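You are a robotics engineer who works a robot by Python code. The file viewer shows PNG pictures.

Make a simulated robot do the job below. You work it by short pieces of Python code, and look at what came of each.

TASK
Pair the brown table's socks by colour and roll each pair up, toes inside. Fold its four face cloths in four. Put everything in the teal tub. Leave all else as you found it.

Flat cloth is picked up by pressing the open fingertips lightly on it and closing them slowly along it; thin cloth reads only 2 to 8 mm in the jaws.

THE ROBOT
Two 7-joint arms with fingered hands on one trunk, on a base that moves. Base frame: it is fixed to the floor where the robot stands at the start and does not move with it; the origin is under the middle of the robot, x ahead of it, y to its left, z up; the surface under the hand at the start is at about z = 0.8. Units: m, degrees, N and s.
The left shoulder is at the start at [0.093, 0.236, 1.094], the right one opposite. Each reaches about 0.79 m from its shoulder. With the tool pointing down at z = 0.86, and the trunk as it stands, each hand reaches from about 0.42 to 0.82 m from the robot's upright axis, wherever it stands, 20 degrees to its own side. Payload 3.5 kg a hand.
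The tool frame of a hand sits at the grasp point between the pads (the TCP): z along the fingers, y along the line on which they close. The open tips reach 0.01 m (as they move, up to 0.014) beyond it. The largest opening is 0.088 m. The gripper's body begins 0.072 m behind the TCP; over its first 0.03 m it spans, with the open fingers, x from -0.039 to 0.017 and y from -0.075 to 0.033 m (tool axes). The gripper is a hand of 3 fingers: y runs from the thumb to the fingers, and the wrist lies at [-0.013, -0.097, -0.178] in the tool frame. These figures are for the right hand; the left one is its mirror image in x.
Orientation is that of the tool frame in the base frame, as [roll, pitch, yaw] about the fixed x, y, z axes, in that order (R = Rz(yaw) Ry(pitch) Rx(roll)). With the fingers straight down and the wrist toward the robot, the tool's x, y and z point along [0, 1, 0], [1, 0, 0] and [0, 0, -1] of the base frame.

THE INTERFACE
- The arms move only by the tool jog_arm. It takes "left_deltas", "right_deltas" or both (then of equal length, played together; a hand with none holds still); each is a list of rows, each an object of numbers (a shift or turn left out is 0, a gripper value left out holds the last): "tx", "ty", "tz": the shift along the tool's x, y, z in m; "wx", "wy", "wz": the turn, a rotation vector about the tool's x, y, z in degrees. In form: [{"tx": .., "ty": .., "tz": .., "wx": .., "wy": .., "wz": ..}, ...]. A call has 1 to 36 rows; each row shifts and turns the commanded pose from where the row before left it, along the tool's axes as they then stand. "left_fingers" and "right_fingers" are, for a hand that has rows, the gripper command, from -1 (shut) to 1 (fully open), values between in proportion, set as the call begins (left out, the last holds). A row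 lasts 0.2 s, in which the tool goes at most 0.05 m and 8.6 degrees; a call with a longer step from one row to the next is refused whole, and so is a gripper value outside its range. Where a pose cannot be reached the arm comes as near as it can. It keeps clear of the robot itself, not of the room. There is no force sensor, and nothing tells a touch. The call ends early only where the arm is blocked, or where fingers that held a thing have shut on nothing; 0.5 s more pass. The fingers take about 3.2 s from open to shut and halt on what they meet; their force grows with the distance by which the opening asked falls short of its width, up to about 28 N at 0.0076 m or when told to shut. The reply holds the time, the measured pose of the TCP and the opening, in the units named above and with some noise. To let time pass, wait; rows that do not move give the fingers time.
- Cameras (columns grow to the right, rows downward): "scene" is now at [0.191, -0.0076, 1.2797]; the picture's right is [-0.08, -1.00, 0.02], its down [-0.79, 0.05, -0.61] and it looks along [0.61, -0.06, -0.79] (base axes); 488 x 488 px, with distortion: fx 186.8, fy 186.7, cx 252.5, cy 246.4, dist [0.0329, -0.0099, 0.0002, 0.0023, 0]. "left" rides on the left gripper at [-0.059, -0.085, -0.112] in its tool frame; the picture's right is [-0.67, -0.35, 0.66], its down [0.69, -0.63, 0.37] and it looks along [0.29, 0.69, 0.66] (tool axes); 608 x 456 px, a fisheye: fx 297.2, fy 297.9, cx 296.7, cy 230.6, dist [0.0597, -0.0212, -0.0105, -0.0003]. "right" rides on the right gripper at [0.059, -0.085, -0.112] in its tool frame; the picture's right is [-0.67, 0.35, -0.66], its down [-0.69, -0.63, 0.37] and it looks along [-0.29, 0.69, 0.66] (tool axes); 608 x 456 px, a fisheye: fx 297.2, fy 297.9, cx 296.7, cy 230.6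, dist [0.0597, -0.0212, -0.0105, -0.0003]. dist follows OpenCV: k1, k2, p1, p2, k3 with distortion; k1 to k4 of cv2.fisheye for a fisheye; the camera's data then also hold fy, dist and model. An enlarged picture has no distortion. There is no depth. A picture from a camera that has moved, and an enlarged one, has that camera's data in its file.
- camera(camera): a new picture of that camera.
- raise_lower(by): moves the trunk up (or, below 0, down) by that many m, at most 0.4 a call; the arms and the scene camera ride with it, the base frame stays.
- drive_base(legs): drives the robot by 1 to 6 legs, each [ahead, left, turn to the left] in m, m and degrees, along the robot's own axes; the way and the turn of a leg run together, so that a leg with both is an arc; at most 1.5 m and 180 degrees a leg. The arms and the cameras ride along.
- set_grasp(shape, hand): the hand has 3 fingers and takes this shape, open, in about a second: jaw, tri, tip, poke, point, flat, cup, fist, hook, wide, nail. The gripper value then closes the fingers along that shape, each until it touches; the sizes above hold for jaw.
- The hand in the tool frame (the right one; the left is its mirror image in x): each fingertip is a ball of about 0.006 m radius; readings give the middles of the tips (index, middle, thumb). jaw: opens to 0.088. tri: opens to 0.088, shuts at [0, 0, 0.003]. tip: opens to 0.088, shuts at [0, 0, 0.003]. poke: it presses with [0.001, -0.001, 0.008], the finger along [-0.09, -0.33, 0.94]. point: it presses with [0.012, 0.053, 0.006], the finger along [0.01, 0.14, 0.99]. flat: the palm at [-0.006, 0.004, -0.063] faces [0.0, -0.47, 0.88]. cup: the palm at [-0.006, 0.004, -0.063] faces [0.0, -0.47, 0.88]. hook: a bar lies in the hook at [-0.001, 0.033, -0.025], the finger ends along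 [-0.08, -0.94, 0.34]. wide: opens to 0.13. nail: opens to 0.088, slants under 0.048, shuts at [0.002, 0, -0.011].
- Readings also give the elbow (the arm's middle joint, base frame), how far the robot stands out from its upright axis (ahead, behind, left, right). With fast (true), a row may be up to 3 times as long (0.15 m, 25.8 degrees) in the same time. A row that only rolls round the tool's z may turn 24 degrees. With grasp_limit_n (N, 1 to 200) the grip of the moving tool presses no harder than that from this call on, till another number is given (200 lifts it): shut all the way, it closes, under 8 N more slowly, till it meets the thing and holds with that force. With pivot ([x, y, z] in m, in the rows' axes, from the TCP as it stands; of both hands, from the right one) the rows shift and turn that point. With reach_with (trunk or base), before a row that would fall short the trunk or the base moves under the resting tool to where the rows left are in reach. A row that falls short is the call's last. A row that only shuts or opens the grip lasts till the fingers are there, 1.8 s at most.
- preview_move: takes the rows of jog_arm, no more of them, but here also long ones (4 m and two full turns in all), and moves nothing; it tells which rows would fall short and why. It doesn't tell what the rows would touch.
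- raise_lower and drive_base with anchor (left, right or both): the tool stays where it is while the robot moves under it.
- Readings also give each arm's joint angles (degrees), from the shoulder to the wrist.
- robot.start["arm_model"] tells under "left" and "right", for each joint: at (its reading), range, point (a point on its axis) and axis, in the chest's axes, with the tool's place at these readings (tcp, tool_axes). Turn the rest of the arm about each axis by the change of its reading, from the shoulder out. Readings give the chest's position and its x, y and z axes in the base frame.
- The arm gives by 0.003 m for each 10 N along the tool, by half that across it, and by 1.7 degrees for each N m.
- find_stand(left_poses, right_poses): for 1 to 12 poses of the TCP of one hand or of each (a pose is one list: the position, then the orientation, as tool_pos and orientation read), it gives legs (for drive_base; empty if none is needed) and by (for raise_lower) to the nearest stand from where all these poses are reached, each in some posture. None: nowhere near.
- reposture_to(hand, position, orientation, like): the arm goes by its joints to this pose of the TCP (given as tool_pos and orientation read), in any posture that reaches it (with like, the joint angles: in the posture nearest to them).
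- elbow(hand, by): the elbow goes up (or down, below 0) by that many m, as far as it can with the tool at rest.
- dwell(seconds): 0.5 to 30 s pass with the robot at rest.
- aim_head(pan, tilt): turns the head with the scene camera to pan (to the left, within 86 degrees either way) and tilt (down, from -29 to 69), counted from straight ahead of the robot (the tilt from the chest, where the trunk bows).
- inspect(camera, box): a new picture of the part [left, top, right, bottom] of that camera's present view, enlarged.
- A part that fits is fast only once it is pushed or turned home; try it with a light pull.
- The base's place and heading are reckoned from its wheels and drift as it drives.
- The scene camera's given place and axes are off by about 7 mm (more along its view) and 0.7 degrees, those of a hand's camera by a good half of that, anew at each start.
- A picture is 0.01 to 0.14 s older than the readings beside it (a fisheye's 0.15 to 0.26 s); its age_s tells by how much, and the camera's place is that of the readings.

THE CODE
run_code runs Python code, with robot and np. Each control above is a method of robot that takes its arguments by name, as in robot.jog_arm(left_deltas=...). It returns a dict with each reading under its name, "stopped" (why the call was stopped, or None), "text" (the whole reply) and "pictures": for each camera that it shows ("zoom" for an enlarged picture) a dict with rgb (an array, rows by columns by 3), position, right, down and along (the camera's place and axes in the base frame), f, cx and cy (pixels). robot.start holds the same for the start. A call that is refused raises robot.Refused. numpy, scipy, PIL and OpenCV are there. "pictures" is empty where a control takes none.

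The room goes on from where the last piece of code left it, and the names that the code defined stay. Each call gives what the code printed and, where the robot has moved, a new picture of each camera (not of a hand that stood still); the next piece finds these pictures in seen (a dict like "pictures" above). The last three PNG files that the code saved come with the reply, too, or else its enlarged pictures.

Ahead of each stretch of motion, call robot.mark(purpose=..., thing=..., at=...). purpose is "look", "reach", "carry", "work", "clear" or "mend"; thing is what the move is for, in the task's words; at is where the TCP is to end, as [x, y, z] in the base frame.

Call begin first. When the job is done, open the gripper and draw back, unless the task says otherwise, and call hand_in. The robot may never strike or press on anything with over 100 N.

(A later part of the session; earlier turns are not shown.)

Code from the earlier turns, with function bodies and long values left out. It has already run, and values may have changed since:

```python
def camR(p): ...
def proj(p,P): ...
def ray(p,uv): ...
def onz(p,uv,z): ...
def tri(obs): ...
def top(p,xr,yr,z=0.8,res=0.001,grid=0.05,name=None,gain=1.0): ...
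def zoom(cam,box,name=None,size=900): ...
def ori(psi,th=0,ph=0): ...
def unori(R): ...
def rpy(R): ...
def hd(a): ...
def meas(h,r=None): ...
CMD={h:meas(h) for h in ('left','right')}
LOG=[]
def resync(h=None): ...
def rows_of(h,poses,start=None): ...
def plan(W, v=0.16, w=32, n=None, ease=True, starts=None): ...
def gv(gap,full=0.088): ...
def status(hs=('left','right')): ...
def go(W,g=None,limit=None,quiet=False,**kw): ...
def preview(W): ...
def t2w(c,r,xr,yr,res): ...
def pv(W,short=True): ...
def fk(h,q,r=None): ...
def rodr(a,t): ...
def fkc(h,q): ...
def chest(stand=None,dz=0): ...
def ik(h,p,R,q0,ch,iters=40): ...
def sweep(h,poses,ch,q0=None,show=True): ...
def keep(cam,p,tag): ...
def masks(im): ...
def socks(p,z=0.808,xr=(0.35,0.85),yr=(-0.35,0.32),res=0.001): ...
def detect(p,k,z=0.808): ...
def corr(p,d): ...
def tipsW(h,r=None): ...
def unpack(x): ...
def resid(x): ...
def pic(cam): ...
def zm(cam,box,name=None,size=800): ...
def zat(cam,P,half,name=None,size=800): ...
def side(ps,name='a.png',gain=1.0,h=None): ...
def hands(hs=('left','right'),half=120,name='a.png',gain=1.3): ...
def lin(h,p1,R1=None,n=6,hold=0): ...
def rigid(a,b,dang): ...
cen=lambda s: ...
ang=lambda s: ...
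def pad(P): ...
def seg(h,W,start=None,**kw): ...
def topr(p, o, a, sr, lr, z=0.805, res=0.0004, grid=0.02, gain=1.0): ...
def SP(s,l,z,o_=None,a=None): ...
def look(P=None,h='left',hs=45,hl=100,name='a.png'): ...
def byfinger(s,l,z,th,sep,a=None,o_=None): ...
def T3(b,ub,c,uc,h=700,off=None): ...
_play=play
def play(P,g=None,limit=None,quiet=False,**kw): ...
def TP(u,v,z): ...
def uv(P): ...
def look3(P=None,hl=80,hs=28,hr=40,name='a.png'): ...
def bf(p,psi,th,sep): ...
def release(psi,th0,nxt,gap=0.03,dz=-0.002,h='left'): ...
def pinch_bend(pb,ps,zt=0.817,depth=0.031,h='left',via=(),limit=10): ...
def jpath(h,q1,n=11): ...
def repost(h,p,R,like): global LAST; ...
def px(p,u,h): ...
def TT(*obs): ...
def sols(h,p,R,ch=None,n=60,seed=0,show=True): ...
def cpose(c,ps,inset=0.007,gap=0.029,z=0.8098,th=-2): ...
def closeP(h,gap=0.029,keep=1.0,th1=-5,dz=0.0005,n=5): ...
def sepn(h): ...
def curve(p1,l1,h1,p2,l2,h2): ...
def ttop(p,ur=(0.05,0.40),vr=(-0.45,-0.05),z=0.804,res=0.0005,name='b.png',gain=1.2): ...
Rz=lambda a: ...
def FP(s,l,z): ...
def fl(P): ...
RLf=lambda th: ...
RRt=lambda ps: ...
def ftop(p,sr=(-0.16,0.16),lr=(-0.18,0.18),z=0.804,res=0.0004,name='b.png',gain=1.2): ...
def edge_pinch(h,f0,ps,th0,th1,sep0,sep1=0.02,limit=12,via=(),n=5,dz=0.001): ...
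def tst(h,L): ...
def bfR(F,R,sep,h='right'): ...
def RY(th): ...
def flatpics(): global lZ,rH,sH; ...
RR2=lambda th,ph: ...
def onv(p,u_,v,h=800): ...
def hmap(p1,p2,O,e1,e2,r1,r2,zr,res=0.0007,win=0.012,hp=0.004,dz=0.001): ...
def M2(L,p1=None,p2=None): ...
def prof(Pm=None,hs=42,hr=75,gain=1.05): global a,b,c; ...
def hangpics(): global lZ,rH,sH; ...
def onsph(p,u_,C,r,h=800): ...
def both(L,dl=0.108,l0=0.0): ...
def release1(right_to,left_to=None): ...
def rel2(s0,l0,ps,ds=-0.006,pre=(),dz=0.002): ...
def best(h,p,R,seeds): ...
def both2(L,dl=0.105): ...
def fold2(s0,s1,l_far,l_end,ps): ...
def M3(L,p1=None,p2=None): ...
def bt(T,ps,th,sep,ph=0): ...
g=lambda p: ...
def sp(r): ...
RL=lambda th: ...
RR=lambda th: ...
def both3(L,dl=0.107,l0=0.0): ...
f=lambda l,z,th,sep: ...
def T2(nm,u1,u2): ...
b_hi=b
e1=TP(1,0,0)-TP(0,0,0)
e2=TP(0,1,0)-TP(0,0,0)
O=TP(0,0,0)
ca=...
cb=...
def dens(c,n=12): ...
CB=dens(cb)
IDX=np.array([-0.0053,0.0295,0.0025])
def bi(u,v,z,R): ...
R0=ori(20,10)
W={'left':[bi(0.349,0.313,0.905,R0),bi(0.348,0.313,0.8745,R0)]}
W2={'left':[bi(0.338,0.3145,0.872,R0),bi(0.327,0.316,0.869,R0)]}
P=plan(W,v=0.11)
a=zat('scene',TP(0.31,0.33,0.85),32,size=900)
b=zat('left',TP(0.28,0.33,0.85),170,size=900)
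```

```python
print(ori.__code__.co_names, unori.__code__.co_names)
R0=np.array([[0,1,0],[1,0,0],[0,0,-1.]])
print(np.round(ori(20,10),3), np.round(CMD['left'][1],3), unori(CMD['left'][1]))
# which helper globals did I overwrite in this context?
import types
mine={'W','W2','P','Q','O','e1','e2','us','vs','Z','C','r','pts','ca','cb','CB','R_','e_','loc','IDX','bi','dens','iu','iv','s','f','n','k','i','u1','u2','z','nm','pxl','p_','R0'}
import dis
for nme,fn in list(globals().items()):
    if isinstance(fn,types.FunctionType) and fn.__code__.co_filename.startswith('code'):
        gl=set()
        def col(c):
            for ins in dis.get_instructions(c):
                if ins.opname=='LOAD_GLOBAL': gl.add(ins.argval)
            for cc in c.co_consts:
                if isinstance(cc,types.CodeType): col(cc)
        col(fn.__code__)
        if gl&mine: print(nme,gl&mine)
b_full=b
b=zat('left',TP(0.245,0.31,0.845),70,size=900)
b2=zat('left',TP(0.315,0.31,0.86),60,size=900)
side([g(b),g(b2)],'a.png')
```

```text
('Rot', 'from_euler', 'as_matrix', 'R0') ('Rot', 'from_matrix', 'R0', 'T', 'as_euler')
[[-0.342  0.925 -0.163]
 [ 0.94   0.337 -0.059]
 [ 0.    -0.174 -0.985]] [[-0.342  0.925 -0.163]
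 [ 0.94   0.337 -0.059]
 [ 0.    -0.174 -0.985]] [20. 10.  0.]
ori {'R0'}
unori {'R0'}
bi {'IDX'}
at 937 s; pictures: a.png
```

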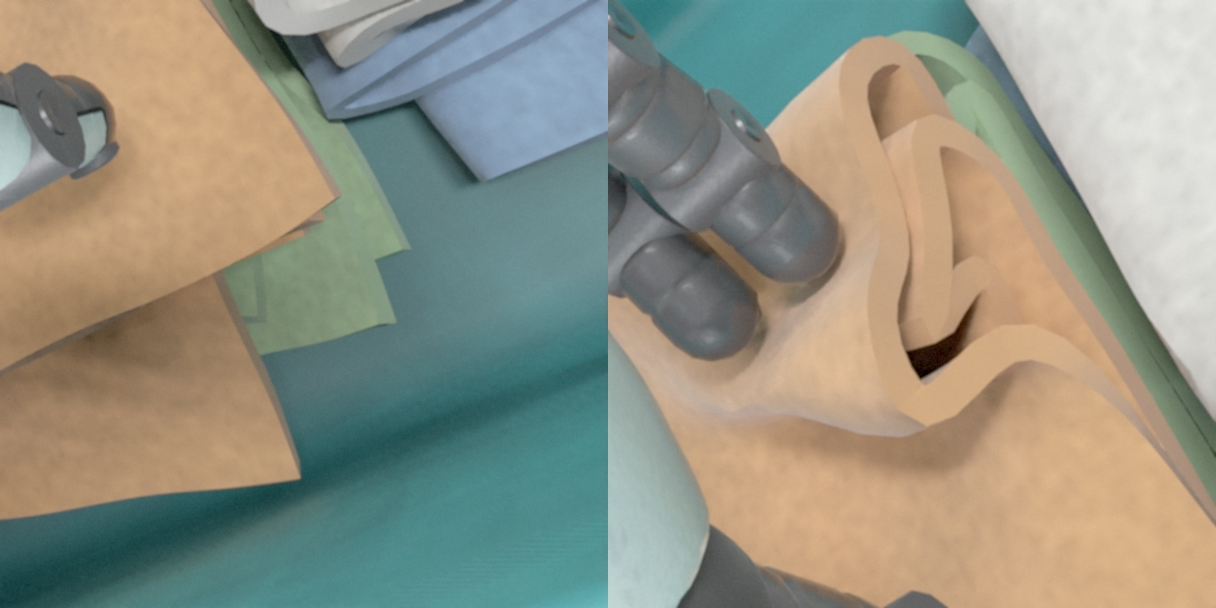

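```python
Rs=ori(20,10)
b_pl=b_full
W={'left':[bi(0.339,0.3145,0.8675,Rs),bi(0.351,0.3125,0.8665,Rs)]}
robot.mark(purpose='mend',thing='orange face cloth',at=[float(x) for x in W['left'][-1][0]])
go(W,v=0.022)
a=zat('scene',TP(0.31,0.33,0.85),32,size=900)
b=zat('left',TP(0.29,0.32,0.85),140,size=900)
side([a,g(b)],'a.png')
```

```text
left pos [0.5694 0.6339 0.8745] ypr [19.8 10.2  0.3] err mm [ 0.4 -1.7  0.4] deg 0.5 gap 0.0459 tips [[-0.0053, 0.0295, 0.0025], [0.0095, 0.0297, 0.0025], [-0.0003, -0.0294, 0.0032]] elb [0.229, 0.681, 1.141] q [69, 59, -72, 76, 84, -66, 64]
t 938.8 stopped None
wall 9 s
at 939 s; pictures: scene, left, a.png
```

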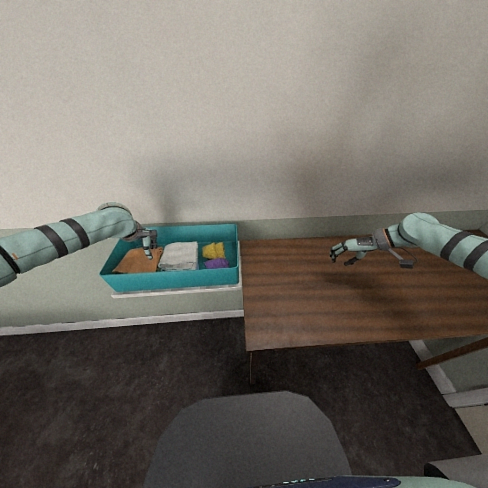

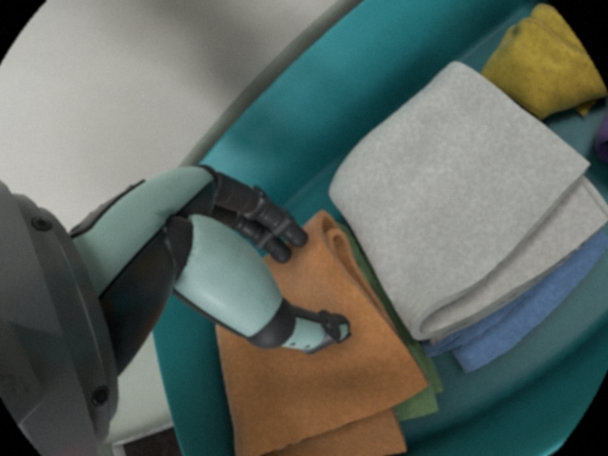

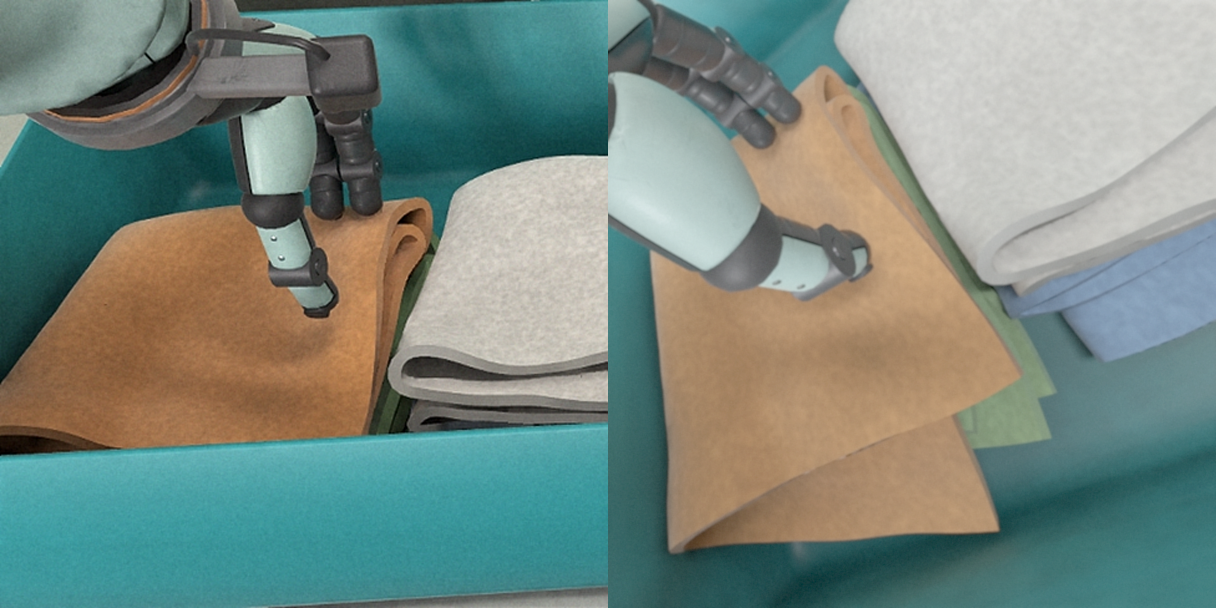

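```python
for nm,p_,pp in [('now',b,{'c1':((412,377),0.849),'c2':((391,531),0.825),'tube':((64,552),0.865),'g':((443,438),0.817)}),('pleat',b_pl,{'c1':((385,335),0.849),'c2':((372,452),0.825),'tube':((134,476),0.865),'g':((410,387),0.817)})]:
    print(nm,{k:tuple(np.round(uv(onz(p_,v_[0],v_[1]))[0],3).tolist()) for k,v_ in pp.items()})
print(TT((b,(391,531),608),(b_hi,(376,357),608)),TT((b,(412,377),608),(b_hi,(405,245),608)))
print(len(LOG), LOG[-1] if len(LOG) else None)
```

```text
now {'c1': (0.248, 0.293), 'c2': (0.214, 0.329), 'tube': (0.244, 0.422), 'g': (0.228, 0.303)}
pleat {'c1': (0.247, 0.294), 'c2': (0.213, 0.33), 'tube': (0.242, 0.422), 'g': (0.227, 0.305)}
(array([0.45958872, 0.62681336, 0.8227644 ]), np.float64(0.00028604036578717235)) (array([0.50066112, 0.59926764, 0.84376044]), np.float64(0.0005660197141832095))
290 {'stopped': None, 'text': "clock: 938.8\nleft_tool_pos: [0.5694, 0.6339, 0.8745]\nleft_orientation: [-169.8, -0.3, 109.7]\nleft_finger_gap: 0.0459\nleft_shape: jaw\nleft_fingertips: [[-0.0053, 0.0295, 0.0025], [0.0095, 0.0297, 0.0025], [-0.0003, -0.0294, 0.0032]]\nleft_joint angles: [69.4, 58.8, -71.8, 75.7, 83.8, -65.6, 63.9]\nleft_elbow: [0.229, 0.681, 1.141]\nright_tool_pos: [0.6086, -0.0112, 0.8995]\nright_orientation: [168.1, 0.0, 174.3]\nright_finger_gap: 0.0305\nright_shape: jaw\nright_fingertips: [[0.0055, 0.0193, 0.0033], [-0.0087, 0.0201, 0.0035], [0.0008, -0.0204, 0.0019]]\nright_joint angles: [47.1, 75.6, -53.2, 81.9, 151.6, -63.5, -61.5]\nright_elbow: [0.349, -0.251, 1.134]\nleft joints allow a turn about the tool's z of: [70.0, -80.0]\ntrunk travel left (down, up): [-0.254, 0.201]\nrobot x, y, heading: [0.0452, 0.1948, 13.2]\nstands out: [0.67, 0.26, 0.5, 0.56]\nchest position: [0.0515, 0.1968, 1.1784]\nchest axes: [[0.968, 0.2255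, -0.1102], [-0.2269, 0.9739, 0.0005], [0.1075, 0.0245, 0.9939]]\nhead pan, tilt: [-4.7, 40.3]", 'clock': 938.8, 'left_tool_pos': [0.5694, 0.6339, 0.8745], 'left_orientation': [-169.8, -0.3, 109.7], 'left_finger_gap': 0.0459, 'left_shape': 'jaw', 'left_fingertips': [[-0.0053, 0.0295, 0.0025], [0.0095, 0.0297, 0.0025], [-0.0003, -0.0294, 0.0032]], 'left_joint angles': [69.4, 58.8, -71.8, 75.7, 83.8, -65.6, 63.9], 'left_elbow': [0.229, 0.681, 1.141], 'right_tool_pos': [0.6086, -0.0112, 0.8995], 'right_orientation': [168.1, 0.0, 174.3], 'right_finger_gap': 0.0305, 'right_shape': 'jaw', 'right_fingertips': [[0.0055, 0.0193, 0.0033], [-0.0087, 0.0201, 0.0035], [0.0008, -0.0204, 0.0019]], 'right_joint angles': [47.1, 75.6, -53.2, 81.9, 151.6, -63.5, -61.5], 'right_elbow': [0.349, -0.251, 1.134], "left joints allow a turn about the tool's z of": [70.0, -80.0], 'trunk travel left (down, up)': [-0.254, 0.201], 'robot x, y, heading': [0.0452, 0.1948, 13.2], 'stands out': [0.67, 0.26, 0.5, 0.56], 'chest position': [0.0515, 0.1968, 1.1784], 'chest axes': [[0.968, 0.2255, -0.1102], [-0.2269, 0.9739, 0.0005], [0.1075, 0.0245, 0.9939]], 'head pan, tilt': [-4.7, 40.3], 'pictures': {}}
at 939 s; pictures: none, as the robot has not moved
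```

```python
b_pre=b
a=zat('scene',TP(0.335,0.31,0.86),18,size=900)
b=zat('left',TP(0.335,0.305,0.86),50,size=900)
side([g(a),g(b)],'a.png')
for u_,z_ in [(0.37,0.857),(0.36,0.857),(0.345,0.858),(0.305,0.858),(0.33,0.867)]:
    P_=TP(u_,0.302,z_)
    print(u_,z_,np.round(proj(a,P_[None]),0),np.round(proj(b,P_[None]),0))
```

```text
0.37 0.857 [[321. 166.]] [[196.  27.]]
0.36 0.857 [[312. 191.]] [[234.  97.]]
0.345 0.858 [[297. 229.]] [[290. 207.]]
0.305 0.858 [[257. 341.]] [[486. 567.]]
0.33 0.867 [[270. 247.]] [[309. 314.]]
at 939 s; pictures: a.png
```

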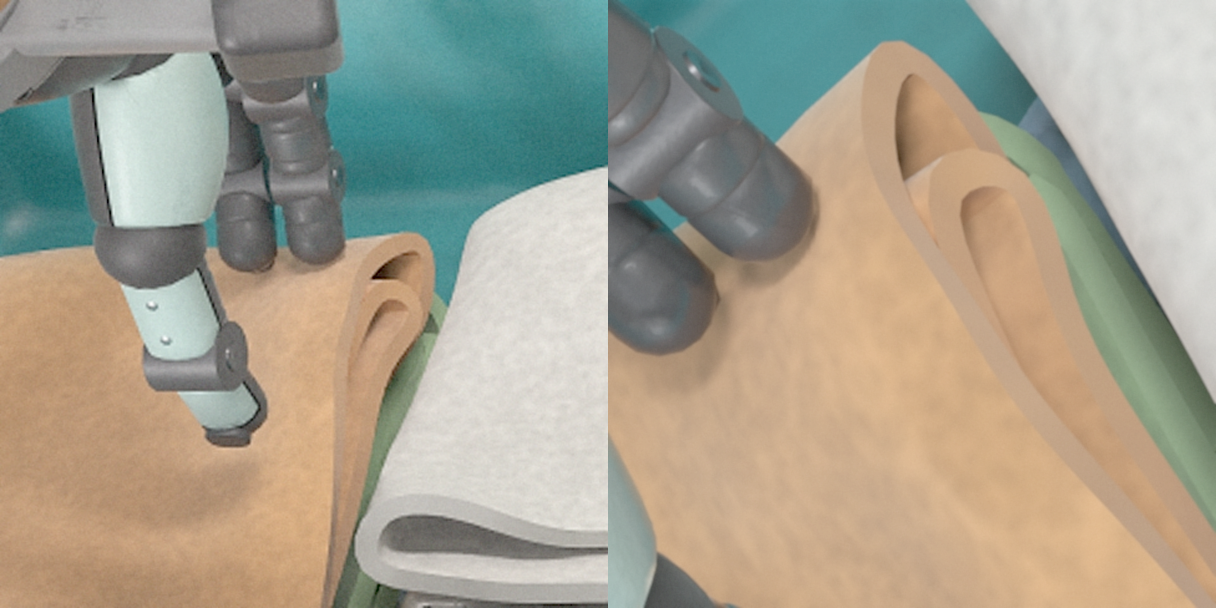

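```python
def trace(ca,cb,a,b):
    CB=dens(np.array(cb,float))
    for p_ in ca:
        R_=[TT((a,tuple(p_),608),(b,tuple(q_),608)) for q_ in CB]
        e_=np.array([r_[1] for r_ in R_])
        loc=[k for k in range(1,len(e_)-1) if e_[k]<=e_[k-1] and e_[k]<=e_[k+1] and e_[k]<0.002]
        print(p_,[(np.round(np.r_[uv(R_[k][0])[0],R_[k][0][2]],3).tolist(),round(e_[k]*1000,1)) for k in loc])
print('outer')
trace([(332,480),(334,400),(341,330),(348,285),(358,255),(385,237),(412,233),(428,245),(436,275)],[(535,600),(450,490),(380,400),(320,290),(275,195),(256,120),(260,65),(282,42),(305,45),(345,85),(395,150)],a,b)
print('inner')
trace([(358,320),(367,290),(385,280),(405,283),(420,305),(415,340),(392,385),(378,440)],[(345,280),(322,215),(325,175),(345,153),(380,151),(420,175),(450,230),(475,310),(540,430),(600,520)],a,b)
```

```text
outer
(332, 480) []
(334, 400) [([0.316, 0.304, 0.853], np.float64(0.0))]
(341, 330) [([0.327, 0.301, 0.864], np.float64(0.1))]
(348, 285) [([0.33, 0.297, 0.874], np.float64(0.0))]
(358, 255) [([0.336, 0.296, 0.877], np.float64(0.0))]
(385, 237) [([0.35, 0.297, 0.868], np.float64(0.1))]
(412, 233) [([0.36, 0.297, 0.858], np.float64(0.0)), ([0.341, 0.286, 0.877], np.float64(0.0))]
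(428, 245) [([0.37, 0.3, 0.844], np.float64(0.0)), ([0.355, 0.291, 0.86], np.float64(0.0))]
(436, 275) [([0.39, 0.313, 0.813], np.float64(0.1)), ([0.356, 0.293, 0.848], np.float64(0.1))]
inner
(358, 320) [([0.302, 0.281, 0.893], np.float64(0.0))]
(367, 290) [([0.335, 0.297, 0.867], np.float64(0.1)), ([0.308, 0.28, 0.896], np.float64(0.0))]
(385, 280) [([0.342, 0.296, 0.863], np.float64(0.1)), ([0.316, 0.281, 0.889], np.float64(0.1))]
(405, 283) [([0.347, 0.296, 0.856], np.float64(0.1)), ([0.327, 0.284, 0.876], np.float64(0.1))]
(420, 305) [([0.358, 0.301, 0.837], np.float64(0.1)), ([0.337, 0.289, 0.86], np.float64(0.0))]
(415, 340) [([0.371, 0.314, 0.811], np.float64(0.1)), ([0.334, 0.292, 0.852], np.float64(0.0))]
(392, 385) [([0.363, 0.319, 0.805], np.float64(0.1)), ([0.321, 0.293, 0.852], np.float64(0.0))]
(378, 440) [([0.308, 0.294, 0.848], np.float64(0.0))]
at 939 s; pictures: none, as the robot has not moved
```

```python
Rp=ori(16,2)
c0=TP(0.3385,0.319,0.861)
W={'left':[(TP(0.327,0.316,0.884),ori(19,8)),(TP(0.339,0.319,0.878),ori(17,4)),(c0,Rp)]}
P=plan(W,v=0.05); print(pv(P))
robot.mark(purpose='mend',thing='orange face cloth',at=[float(x) for x in c0])
play(P,g={'left':gv(0.054)}) if False else None
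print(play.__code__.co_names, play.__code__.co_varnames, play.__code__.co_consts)
print(gv(0.054),gv(0.046),gv(0.0))
```

```text
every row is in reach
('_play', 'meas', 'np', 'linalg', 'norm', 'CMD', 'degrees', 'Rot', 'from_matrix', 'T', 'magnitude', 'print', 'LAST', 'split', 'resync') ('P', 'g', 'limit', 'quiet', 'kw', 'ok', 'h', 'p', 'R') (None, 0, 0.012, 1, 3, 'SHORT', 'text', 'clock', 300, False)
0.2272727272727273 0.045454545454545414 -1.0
at 939 s; pictures: scene
```

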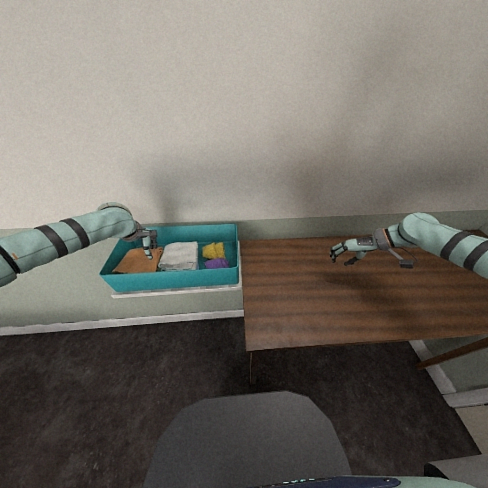

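```python
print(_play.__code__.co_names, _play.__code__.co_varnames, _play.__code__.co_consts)
dis.dis(_play)
```

```text
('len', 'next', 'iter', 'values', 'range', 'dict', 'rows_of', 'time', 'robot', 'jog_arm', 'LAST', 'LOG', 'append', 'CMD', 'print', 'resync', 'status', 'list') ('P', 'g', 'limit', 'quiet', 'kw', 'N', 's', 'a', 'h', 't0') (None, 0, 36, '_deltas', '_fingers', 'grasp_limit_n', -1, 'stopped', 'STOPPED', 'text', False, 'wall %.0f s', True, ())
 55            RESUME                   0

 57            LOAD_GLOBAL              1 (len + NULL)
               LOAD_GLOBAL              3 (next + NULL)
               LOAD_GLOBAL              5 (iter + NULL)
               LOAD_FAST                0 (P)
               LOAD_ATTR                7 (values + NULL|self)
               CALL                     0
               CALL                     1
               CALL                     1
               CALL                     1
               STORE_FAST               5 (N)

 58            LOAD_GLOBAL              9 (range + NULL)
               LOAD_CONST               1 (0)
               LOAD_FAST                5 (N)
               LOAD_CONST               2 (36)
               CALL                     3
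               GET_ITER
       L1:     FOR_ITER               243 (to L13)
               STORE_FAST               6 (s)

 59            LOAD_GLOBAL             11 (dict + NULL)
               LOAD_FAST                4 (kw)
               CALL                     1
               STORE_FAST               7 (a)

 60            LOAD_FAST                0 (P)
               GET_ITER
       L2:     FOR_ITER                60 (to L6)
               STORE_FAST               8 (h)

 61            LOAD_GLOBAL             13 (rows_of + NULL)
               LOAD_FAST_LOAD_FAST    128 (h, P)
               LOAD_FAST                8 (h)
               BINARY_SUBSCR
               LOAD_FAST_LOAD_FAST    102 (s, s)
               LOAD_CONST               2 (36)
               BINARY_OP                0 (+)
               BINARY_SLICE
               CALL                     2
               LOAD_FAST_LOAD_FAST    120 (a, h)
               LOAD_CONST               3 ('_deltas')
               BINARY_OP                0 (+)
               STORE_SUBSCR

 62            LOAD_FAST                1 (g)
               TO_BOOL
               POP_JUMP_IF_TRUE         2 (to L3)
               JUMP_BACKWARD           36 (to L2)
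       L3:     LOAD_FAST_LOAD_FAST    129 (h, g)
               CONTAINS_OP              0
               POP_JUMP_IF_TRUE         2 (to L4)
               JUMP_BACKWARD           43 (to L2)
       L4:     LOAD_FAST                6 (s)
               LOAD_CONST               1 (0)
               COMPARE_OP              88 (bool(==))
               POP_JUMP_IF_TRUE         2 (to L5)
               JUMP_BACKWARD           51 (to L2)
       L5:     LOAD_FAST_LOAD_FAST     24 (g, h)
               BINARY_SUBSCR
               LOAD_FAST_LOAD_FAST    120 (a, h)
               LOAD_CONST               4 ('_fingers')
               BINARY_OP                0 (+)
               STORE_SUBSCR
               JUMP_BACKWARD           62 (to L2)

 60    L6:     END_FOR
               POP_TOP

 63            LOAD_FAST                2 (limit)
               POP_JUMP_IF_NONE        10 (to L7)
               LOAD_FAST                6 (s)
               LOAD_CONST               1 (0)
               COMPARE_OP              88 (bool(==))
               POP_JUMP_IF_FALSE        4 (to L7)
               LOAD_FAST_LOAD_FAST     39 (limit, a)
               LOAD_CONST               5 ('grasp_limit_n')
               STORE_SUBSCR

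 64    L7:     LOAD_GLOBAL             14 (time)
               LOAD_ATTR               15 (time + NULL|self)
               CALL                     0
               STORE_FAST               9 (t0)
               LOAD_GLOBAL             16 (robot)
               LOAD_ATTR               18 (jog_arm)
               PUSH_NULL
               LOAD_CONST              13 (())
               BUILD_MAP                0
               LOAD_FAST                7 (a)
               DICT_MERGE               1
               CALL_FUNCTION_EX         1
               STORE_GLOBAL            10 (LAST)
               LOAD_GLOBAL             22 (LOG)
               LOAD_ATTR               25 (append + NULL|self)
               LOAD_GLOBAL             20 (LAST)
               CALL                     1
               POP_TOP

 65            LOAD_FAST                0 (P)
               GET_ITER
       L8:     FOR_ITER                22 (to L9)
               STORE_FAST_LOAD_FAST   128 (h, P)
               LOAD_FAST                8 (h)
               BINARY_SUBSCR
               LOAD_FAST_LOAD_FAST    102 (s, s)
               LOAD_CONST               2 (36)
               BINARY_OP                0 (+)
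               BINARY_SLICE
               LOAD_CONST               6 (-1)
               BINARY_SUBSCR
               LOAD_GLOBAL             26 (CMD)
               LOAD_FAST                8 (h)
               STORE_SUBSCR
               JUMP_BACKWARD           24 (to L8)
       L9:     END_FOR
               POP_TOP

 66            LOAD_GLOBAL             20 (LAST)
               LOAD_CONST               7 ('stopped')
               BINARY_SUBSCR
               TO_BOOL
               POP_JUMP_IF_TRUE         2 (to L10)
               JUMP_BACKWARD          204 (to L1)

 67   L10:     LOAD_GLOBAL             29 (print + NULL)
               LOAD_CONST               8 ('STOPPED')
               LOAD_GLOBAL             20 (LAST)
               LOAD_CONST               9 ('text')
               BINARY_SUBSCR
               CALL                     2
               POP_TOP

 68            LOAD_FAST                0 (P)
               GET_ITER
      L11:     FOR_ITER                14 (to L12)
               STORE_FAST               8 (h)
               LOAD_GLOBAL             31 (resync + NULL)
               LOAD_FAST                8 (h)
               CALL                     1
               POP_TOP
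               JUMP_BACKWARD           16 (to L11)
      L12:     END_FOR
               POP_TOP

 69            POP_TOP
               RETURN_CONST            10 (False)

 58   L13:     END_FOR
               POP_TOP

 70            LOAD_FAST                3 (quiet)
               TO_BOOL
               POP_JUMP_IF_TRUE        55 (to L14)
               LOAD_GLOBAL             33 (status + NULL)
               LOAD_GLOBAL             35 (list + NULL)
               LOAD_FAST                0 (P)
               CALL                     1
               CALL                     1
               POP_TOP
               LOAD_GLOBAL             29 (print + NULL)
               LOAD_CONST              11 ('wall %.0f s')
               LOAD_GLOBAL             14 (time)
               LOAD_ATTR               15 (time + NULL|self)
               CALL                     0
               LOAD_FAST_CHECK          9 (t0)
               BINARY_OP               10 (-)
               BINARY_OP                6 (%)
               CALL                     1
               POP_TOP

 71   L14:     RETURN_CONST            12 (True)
at 939 s; pictures: none, as the robot has not moved
```

```python
robot.mark(purpose='mend',thing='orange face cloth',at=[float(x) for x in c0])
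play(P,g={'left':gv(0.054)},limit=9)
a=zat('scene',TP(0.335,0.32,0.86),24,size=900)
b=zat('left',TP(0.335,0.31,0.86),80,size=900)
side([g(a),g(b)],'a.png')
```

```text
left pos [0.5847 0.6424 0.8612] ypr [15.8  2.3  0.1] err mm [ 0.6 -1.6  0.2] deg 0.4 gap 0.0537 tips [[-0.0047, 0.0329, 0.0032], [0.0101, 0.0325, 0.0029], [-0.0003, -0.0331, 0.003]] elb [0.222, 0.684, 1.13] q [67, 59, -72, 76, 73, -54, 61]
t 940.4 stopped None
wall 9 s
at 941 s; pictures: scene, left, a.png
```

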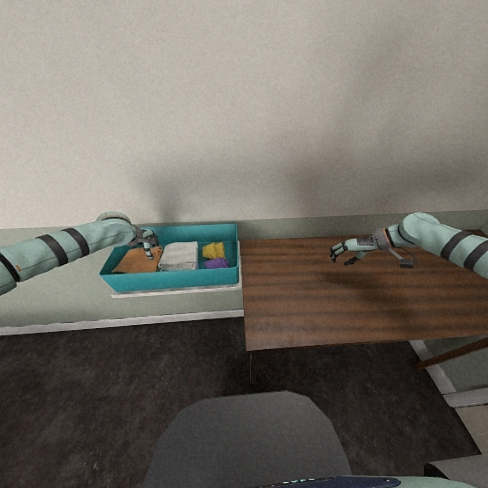

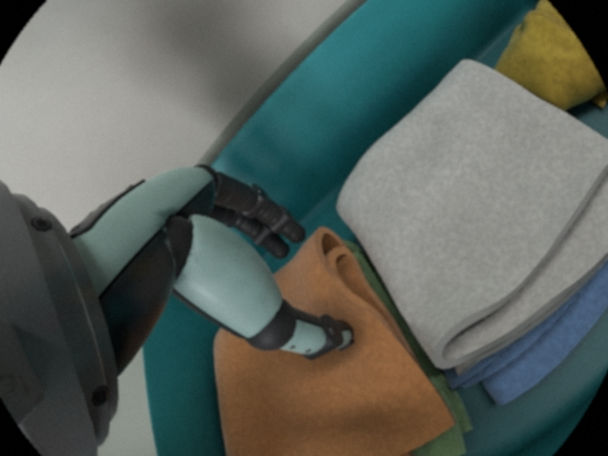

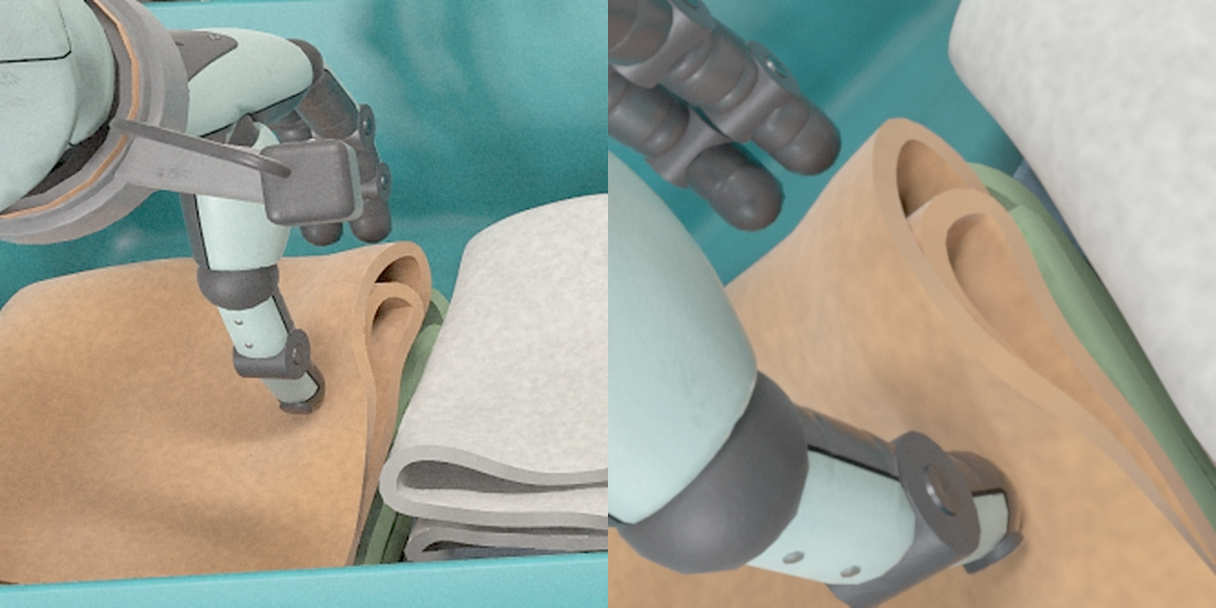

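```python
robot.mark(purpose='mend',thing='orange face cloth',at=[float(x) for x in TP(0.3385,0.319,0.859)])
P=lin('left',TP(0.3385,0.319,0.859),ori(16,5),n=5,hold=3)
print(type(P))
play(P if isinstance(P,dict) else {'left':P},g={'left':-1},limit=9)
a=zat('scene',TP(0.335,0.32,0.86),24,size=900)
b=zat('left',TP(0.30,0.31,0.86),130,size=900)
side([g(a),g(b)],'a.png')
```

```text
<class 'list'>
left pos [0.5837 0.6423 0.8595] ypr [15.8  4.9 -0.1] err mm [-0.4 -1.7  0.5] deg 0.2 gap 0.0 tips [[-0.0048, 0.0071, 0.0056], [0.01, 0.0067, 0.0042], [-0.0009, -0.0143, 0.0042]] elb [0.228, 0.681, 1.13] q [68, 58, -72, 73, 78, -56, 58]
t 942.6 stopped None
wall 15 s
at 943 s; pictures: scene, left, a.png
```

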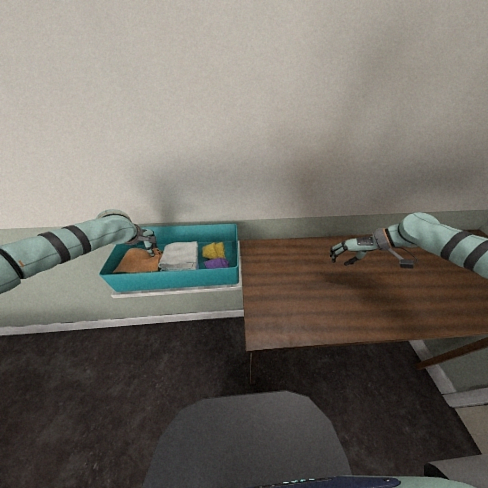

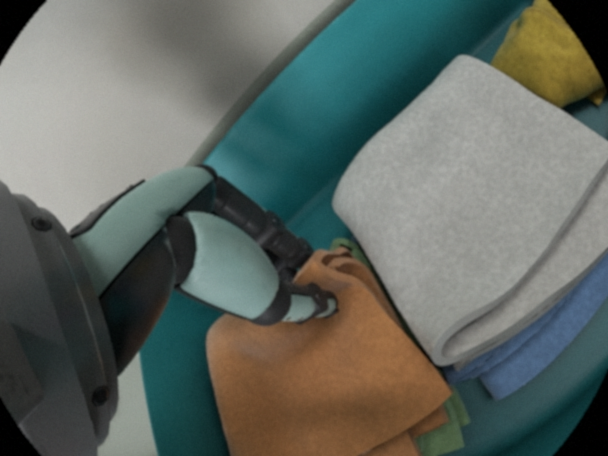

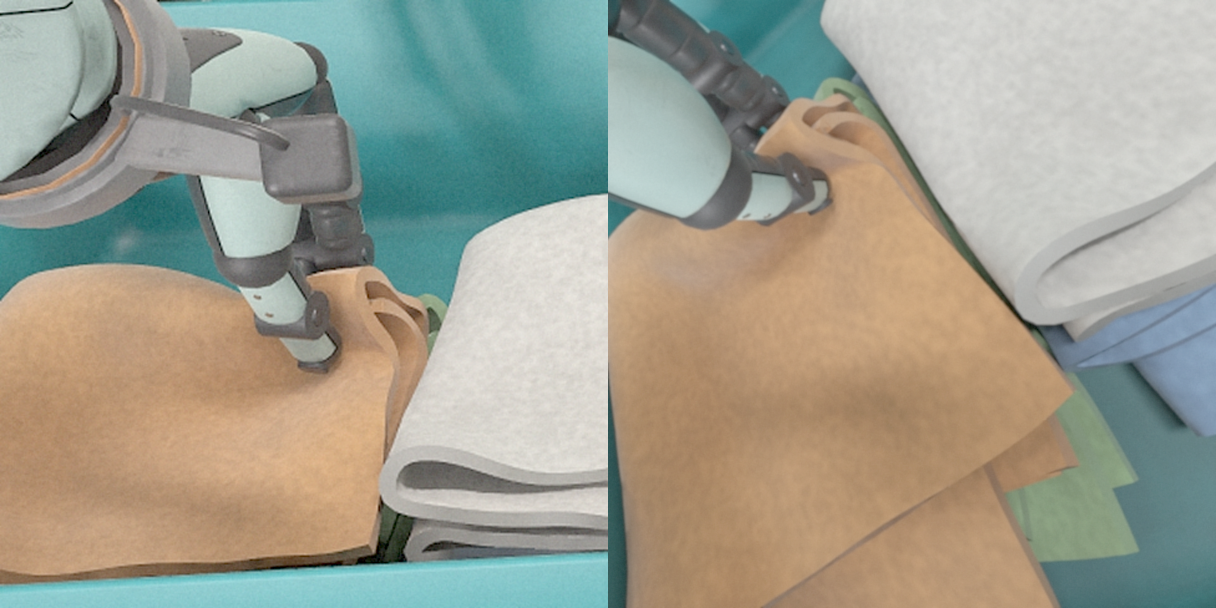

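```python
b_p0=b
tg=TP(0.3585,0.317,0.861)
robot.mark(purpose='mend',thing='orange face cloth',at=[float(x) for x in tg])
play({'left':lin('left',tg,ori(16,8),n=5)})
a=zat('scene',TP(0.31,0.33,0.85),32,size=900)
b=zat('left',TP(0.29,0.31,0.85),140,size=900)
side([g(a),g(b)],'a.png')
print(sepn('left'))
```

```text
left pos [0.6037 0.6449 0.8614] ypr [15.8  8.2  0.2] err mm [-0.3 -1.6  0.4] deg 0.3 gap 0.0 tips [[-0.0053, 0.0034, 0.0036], [0.0101, 0.004, 0.0041], [-0.0009, -0.0143, 0.0042]] elb [0.252, 0.66, 1.127] q [70, 52, -72, 62, 85, -59, 50]
t 944.4 stopped None
wall 15 s
(array([18.2, 21.4]), 0.0)
at 944 s; pictures: scene, left, a.png
```

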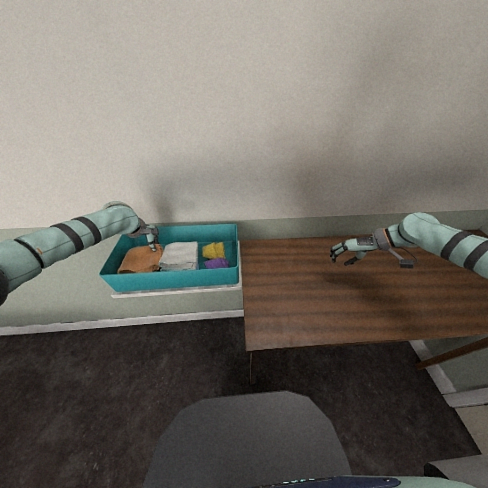

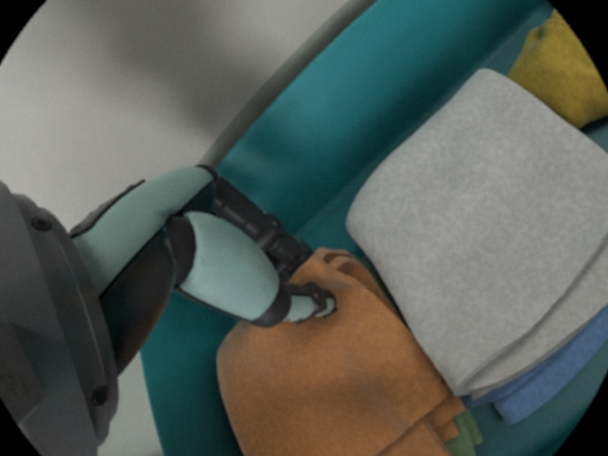

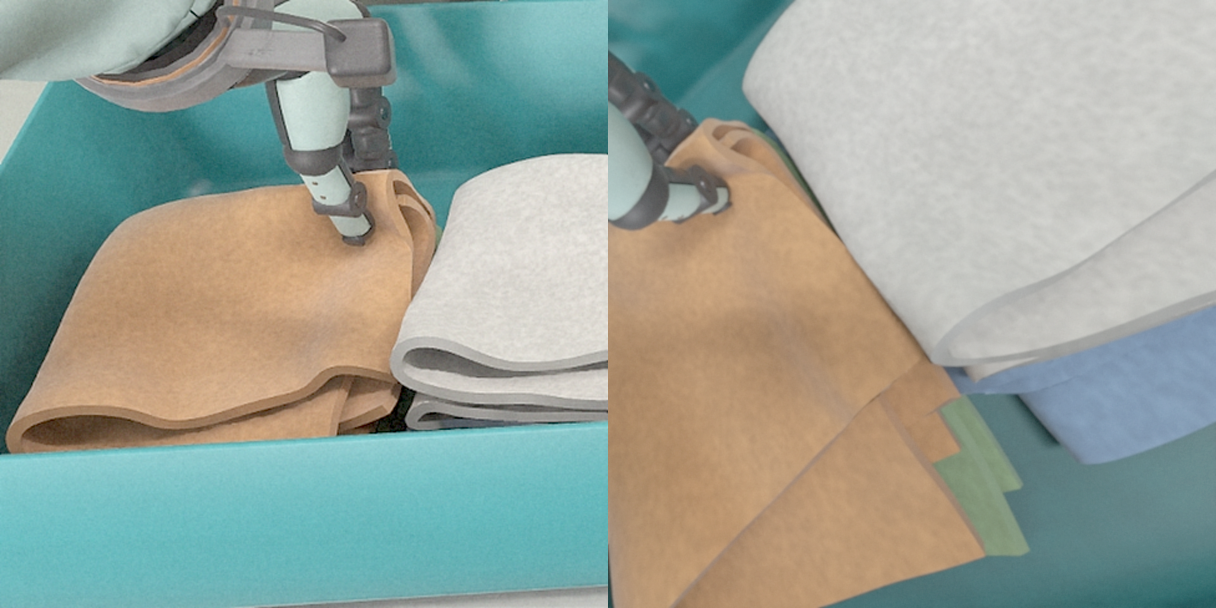

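```python
b_p1=b; a_p1=a
for k,(q_,zs_) in {'c2':((378,556),(0.825,0.835,0.845)),'c1':((312,360),(0.845,0.855)),'c3':((352,397),(0.84,0.845)),'c4':((352,453),(0.83,0.84)),'g':((421,552),(0.817,))}.items():
    print(k,[(z_,np.round(uv(onz(b,q_,z_))[0],3).tolist()) for z_ in zs_])
print('c1',TT((a,(394,378),608),(b,(312,360),608)))
r_=TT((a,(394,378),608),(b,(312,360),608))[0]; print(uv(r_),r_[2])
r_=TT((a,(394,412),608),(b,(352,397),608)); print(uv(r_[0]),r_[0][2],r_[1])
```

```text
c2 [(0.825, [0.233, 0.312]), (0.835, [0.236, 0.309]), (0.845, [0.24, 0.305])]
c1 [(0.845, [0.275, 0.292]), (0.855, [0.276, 0.289])]
c3 [(0.84, [0.265, 0.29]), (0.845, [0.266, 0.289])]
c4 [(0.83, [0.253, 0.301]), (0.84, [0.255, 0.298])]
g [(0.817, [0.228, 0.304])]
c1 (array([0.52998152, 0.60133153, 0.84845841]), np.float64(0.001360591977619586))
[[0.276 0.29 ]] 0.8484584098678084
[[0.265 0.289]] 0.8420907284739121 0.0009096109237742206
at 944 s; pictures: none, as the robot has not moved
```

```python
robot.mark(purpose='mend',thing='orange face cloth',at=[float(x) for x in TP(0.357,0.317,0.868)])
play({'left':lin('left',TP(0.357,0.317,0.868),ori(16,6),n=4,hold=3)},g={'left':gv(0.038)})
a=zat('scene',TP(0.31,0.33,0.85),32,size=900)
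b=zat('left',TP(0.31,0.31,0.85),130,size=900)
side([g(a),g(b)],'a.png')
```

```text
left pos [0.6028 0.6447 0.8683] ypr [15.8  6.2  0.1] err mm [ 0.3 -1.5  0.3] deg 0.3 gap 0.0383 tips [[-0.0045, 0.025, 0.0032], [0.0091, 0.0245, 0.0033], [-0.0005, -0.0252, 0.0032]] elb [0.245, 0.667, 1.131] q [70, 54, -72, 66, 83, -58, 53]
t 945.9 stopped None
wall 9 s
at 946 s; pictures: scene, left, a.png
```

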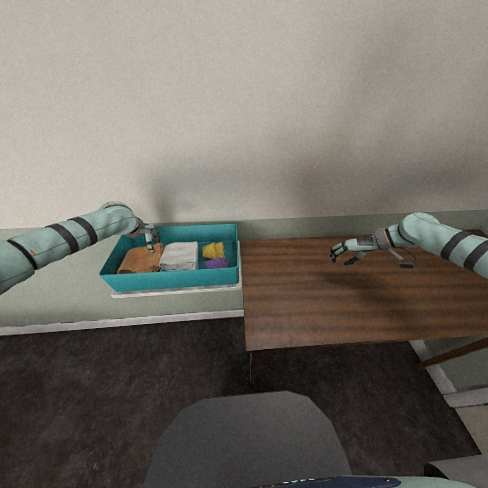

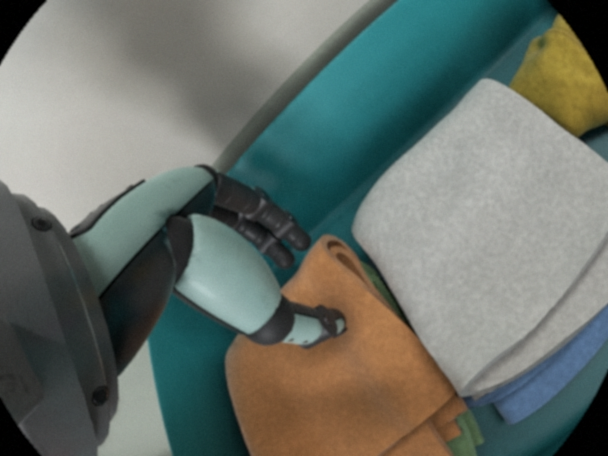

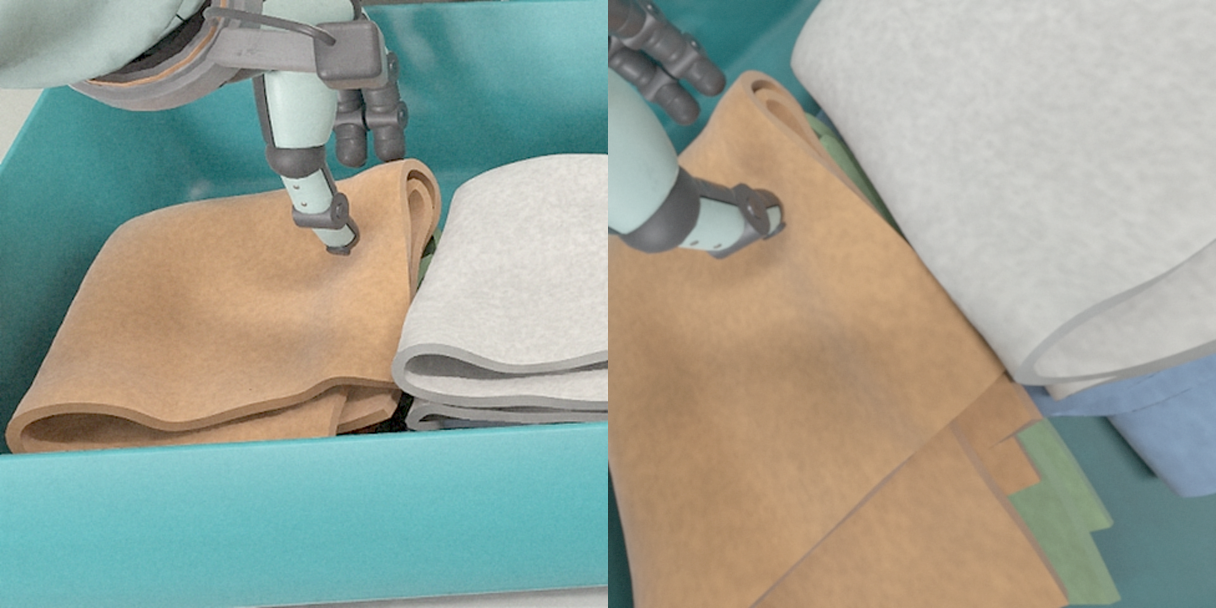

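```python
b_r=b; a_r=a
W={'left':[(TP(0.348,0.317,0.896),ori(16,7)),(TP(0.31,0.317,0.905),ori(16,8)),(TP(0.283,0.317,0.893),ori(16,8))]}
robot.mark(purpose='mend',thing='orange face cloth',at=[float(x) for x in W['left'][-1][0]])
go(W,v=0.09)
a=zat('scene',TP(0.28,0.32,0.85),20,size=900)
b=zat('left',TP(0.275,0.315,0.85),110,size=900)
side([g(a),g(b)],'a.png')
```

```text
left pos [0.5299 0.6282 0.8938] ypr [15.9  7.9  0.2] err mm [-0.5 -1.3  0.8] deg 0.2 gap 0.0383 tips [[-0.0045, 0.025, 0.0032], [0.0091, 0.0245, 0.0033], [-0.0005, -0.0252, 0.0032]] elb [0.192, 0.708, 1.163] q [68, 68, -73, 91, 81, -63, 68]
t 947.9 stopped None
wall 3 s
at 948 s; pictures: scene, left, a.png
```

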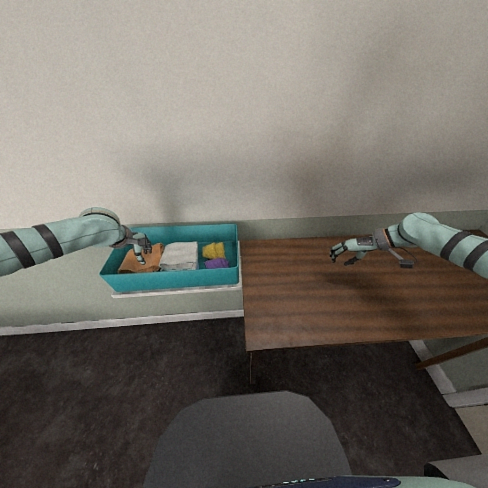

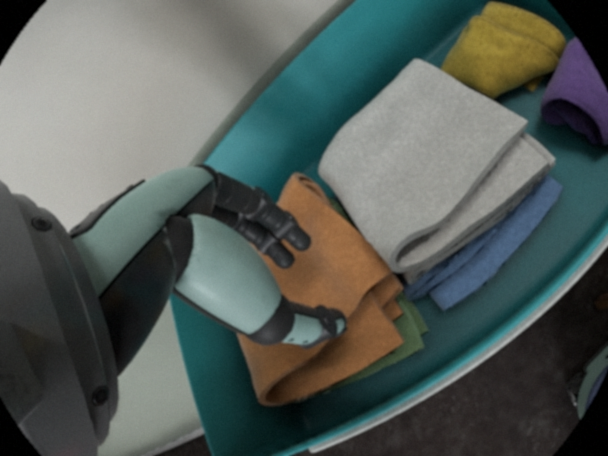

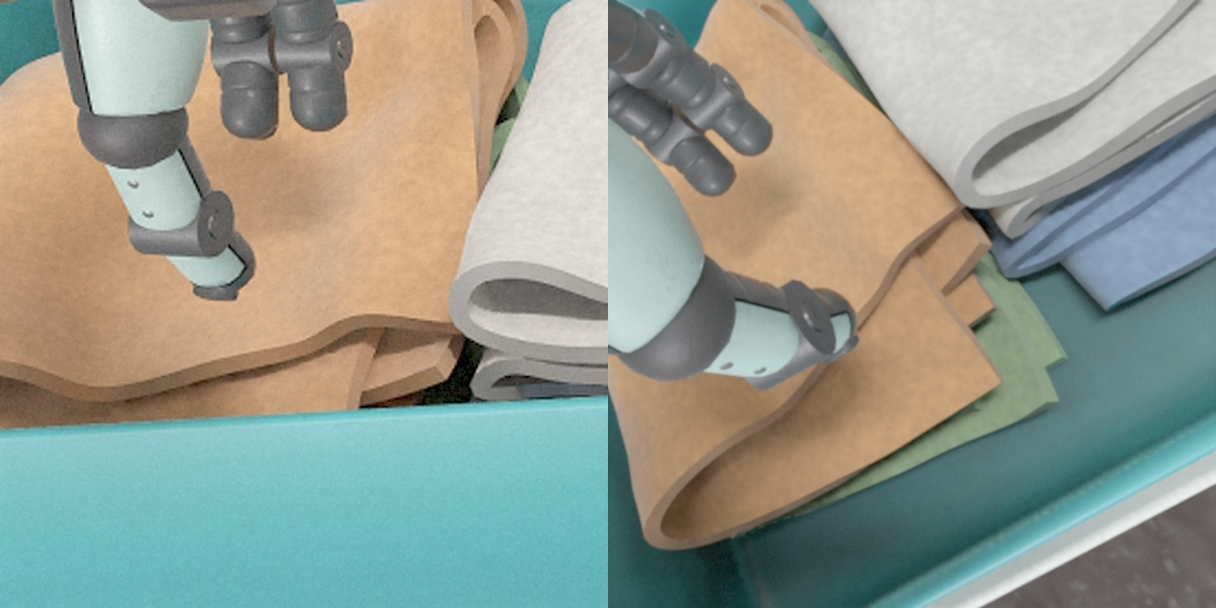

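```python
b_o=b; a_o=a
CN={}
for k,(q1,q2) in {'c1':((395,373),(354,207)),'c3':((432,413),(383,244)),'c4':((432,485),(386,308)),'c2':((460,603),(393,380))}.items():
    r_=TT((b_r,q1,608),(b_o,q2,608)); CN[k]=r_[0]
    print(k,np.round(uv(r_[0])[0],3),round(r_[0][2],3),round(r_[1]*1000,1))
ks=list(CN)
print({i+j:round(float(np.linalg.norm(CN[i]-CN[j])),3) for i in ks for j in ks if i<j})
print('front edge of the outer layer')
trace([(445,324),(400,316),(365,314),(330,324),(290,342),(230,356),(180,371),(130,385)],[(354,207),(325,223),(298,243),(280,272),(255,307),(225,350),(198,378),(170,408),(120,440),(70,480)],a_o,b_o)
us,vs,Z,C=hmap(b_r,b_o,O[:2],e1[:2],e2[:2],(0.24,0.34),(0.295,0.345),(0.83,0.875),win=0.011)[:4] if False else hmap(b_r,b_o,O,e1,e2,(0.24,0.34),(0.295,0.345),(0.83,0.875),win=0.011)[:4]
iu=np.arange(7,len(us),11); iv=np.arange(7,len(vs),10)
print('    ',' '.join('%7.3f'%vs[j] for j in iv))
for i in iu: print('%.3f'%us[i],' '.join('%4d/%2d'%(Z[i,j]*1000,C[i,j]*99) for j in iv))
```

```text
c1 [0.274 0.289] 0.847 0.6
c3 [0.264 0.289] 0.839 0.0
c4 [0.253 0.3  ] 0.834 0.4
c2 [0.237 0.307] 0.84 0.2
{'c1c3': 0.012, 'c1c4': 0.028, 'c1c2': 0.042, 'c3c4': 0.017, 'c2c3': 0.033, 'c2c4': 0.018}
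front edge of the outer layer
(445, 324) [([0.273, 0.288, 0.85], np.float64(0.1))]
(400, 316) [([0.273, 0.297, 0.854], np.float64(0.1))]
(365, 314) [([0.272, 0.303, 0.857], np.float64(0.1))]
(330, 324) [([0.269, 0.31, 0.858], np.float64(0.0))]
(290, 342) [([0.267, 0.32, 0.854], np.float64(0.1))]
(230, 356) [([0.263, 0.331, 0.855], np.float64(0.0))]
(180, 371) [([0.262, 0.342, 0.853], np.float64(0.2))]
(130, 385) [([0.261, 0.354, 0.85], np.float64(0.1))]
       0.340   0.333   0.326   0.319   0.312   0.305   0.298
0.335  875/62  875/39  858/40  875/38  875/33  856/39  859/59
0.327  875/48  875/23  861/36  862/39  855/40  857/62  858/77
0.320  855/34  861/25  861/45  861/58  856/68  857/79  857/84
0.312  859/28  864/26  865/28  851/46  855/74  856/80  855/79
0.304  868/30  869/40  872/38  850/46  854/79  855/80  854/77
0.297  862/41  867/43  872/52  875/64  854/73  855/78  854/77
0.289  863/26  867/22  875/20  852/43  855/61  855/67  854/73
0.281  865/13  840/-2  849/ 6  853/34  856/58  856/68  855/69
0.274  872/21  845/ 7  849/28  851/49  854/61  856/72  855/72
0.266  875/34  845/17  848/35  850/49  854/52  856/56  857/52
0.258  875/15  875/14  846/21  845/34  845/46  859/46  859/31
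0.250  871/51  873/45  840/40  841/75  842/72  835/56  834/53
0.243  870/53  873/48  839/42  839/83  841/83  842/63  837/28
at 948 s; pictures: none, as the robot has not moved
```

```python
IDX=np.array([-0.005,0.013,0.0035])
Rd=ori(16,21)
W={'left':[bi(0.291,0.310,0.872,ori(16,19)),bi(0.289,0.3095,0.857,Rd)]}
W2={'left':[bi(0.279,0.312,0.8565,Rd),bi(0.268,0.315,0.855,Rd)]}
P=plan(W,v=0.04); print(pv(P),len(P['left']))
robot.mark(purpose='mend',thing='orange face cloth',at=[float(x) for x in W2['left'][-1][0]])
play(P,g={'left':gv(0.013)})
go(W2,v=0.022)
a=zat('scene',TP(0.30,0.33,0.85),30,size=900)
b=zat('left',TP(0.275,0.31,0.85),130,size=900)
side([g(a),g(b)],'a.png')
```

```text
every row is in reach 5
left pos [0.5259 0.6243 0.8655] ypr [15.9 21.   0. ] err mm [-0.2 -1.1  0.6] deg 0.1 gap 0.0157 tips [[-0.0044, 0.011, 0.0029], [0.0099, 0.0126, 0.0041], [0.0006, -0.0118, 0.0018]] elb [0.223, 0.687, 1.148] q [70, 61, -75, 78, 97, -72, 58]
t 949.3 stopped None
wall 4 s
left pos [0.5045 0.6249 0.8636] ypr [15.9 20.9  0. ] err mm [ 0.1 -1.1  0.7] deg 0.1 gap 0.0113 tips [[-0.0048, 0.0118, 0.0044], [0.0095, 0.0119, 0.0037], [-0.0001, -0.0132, 0.0024]] elb [0.206, 0.698, 1.152] q [69, 65, -75, 84, 95, -71, 60]
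t 951.0 stopped None
wall 6 s
at 951 s; pictures: scene, left, a.png
```

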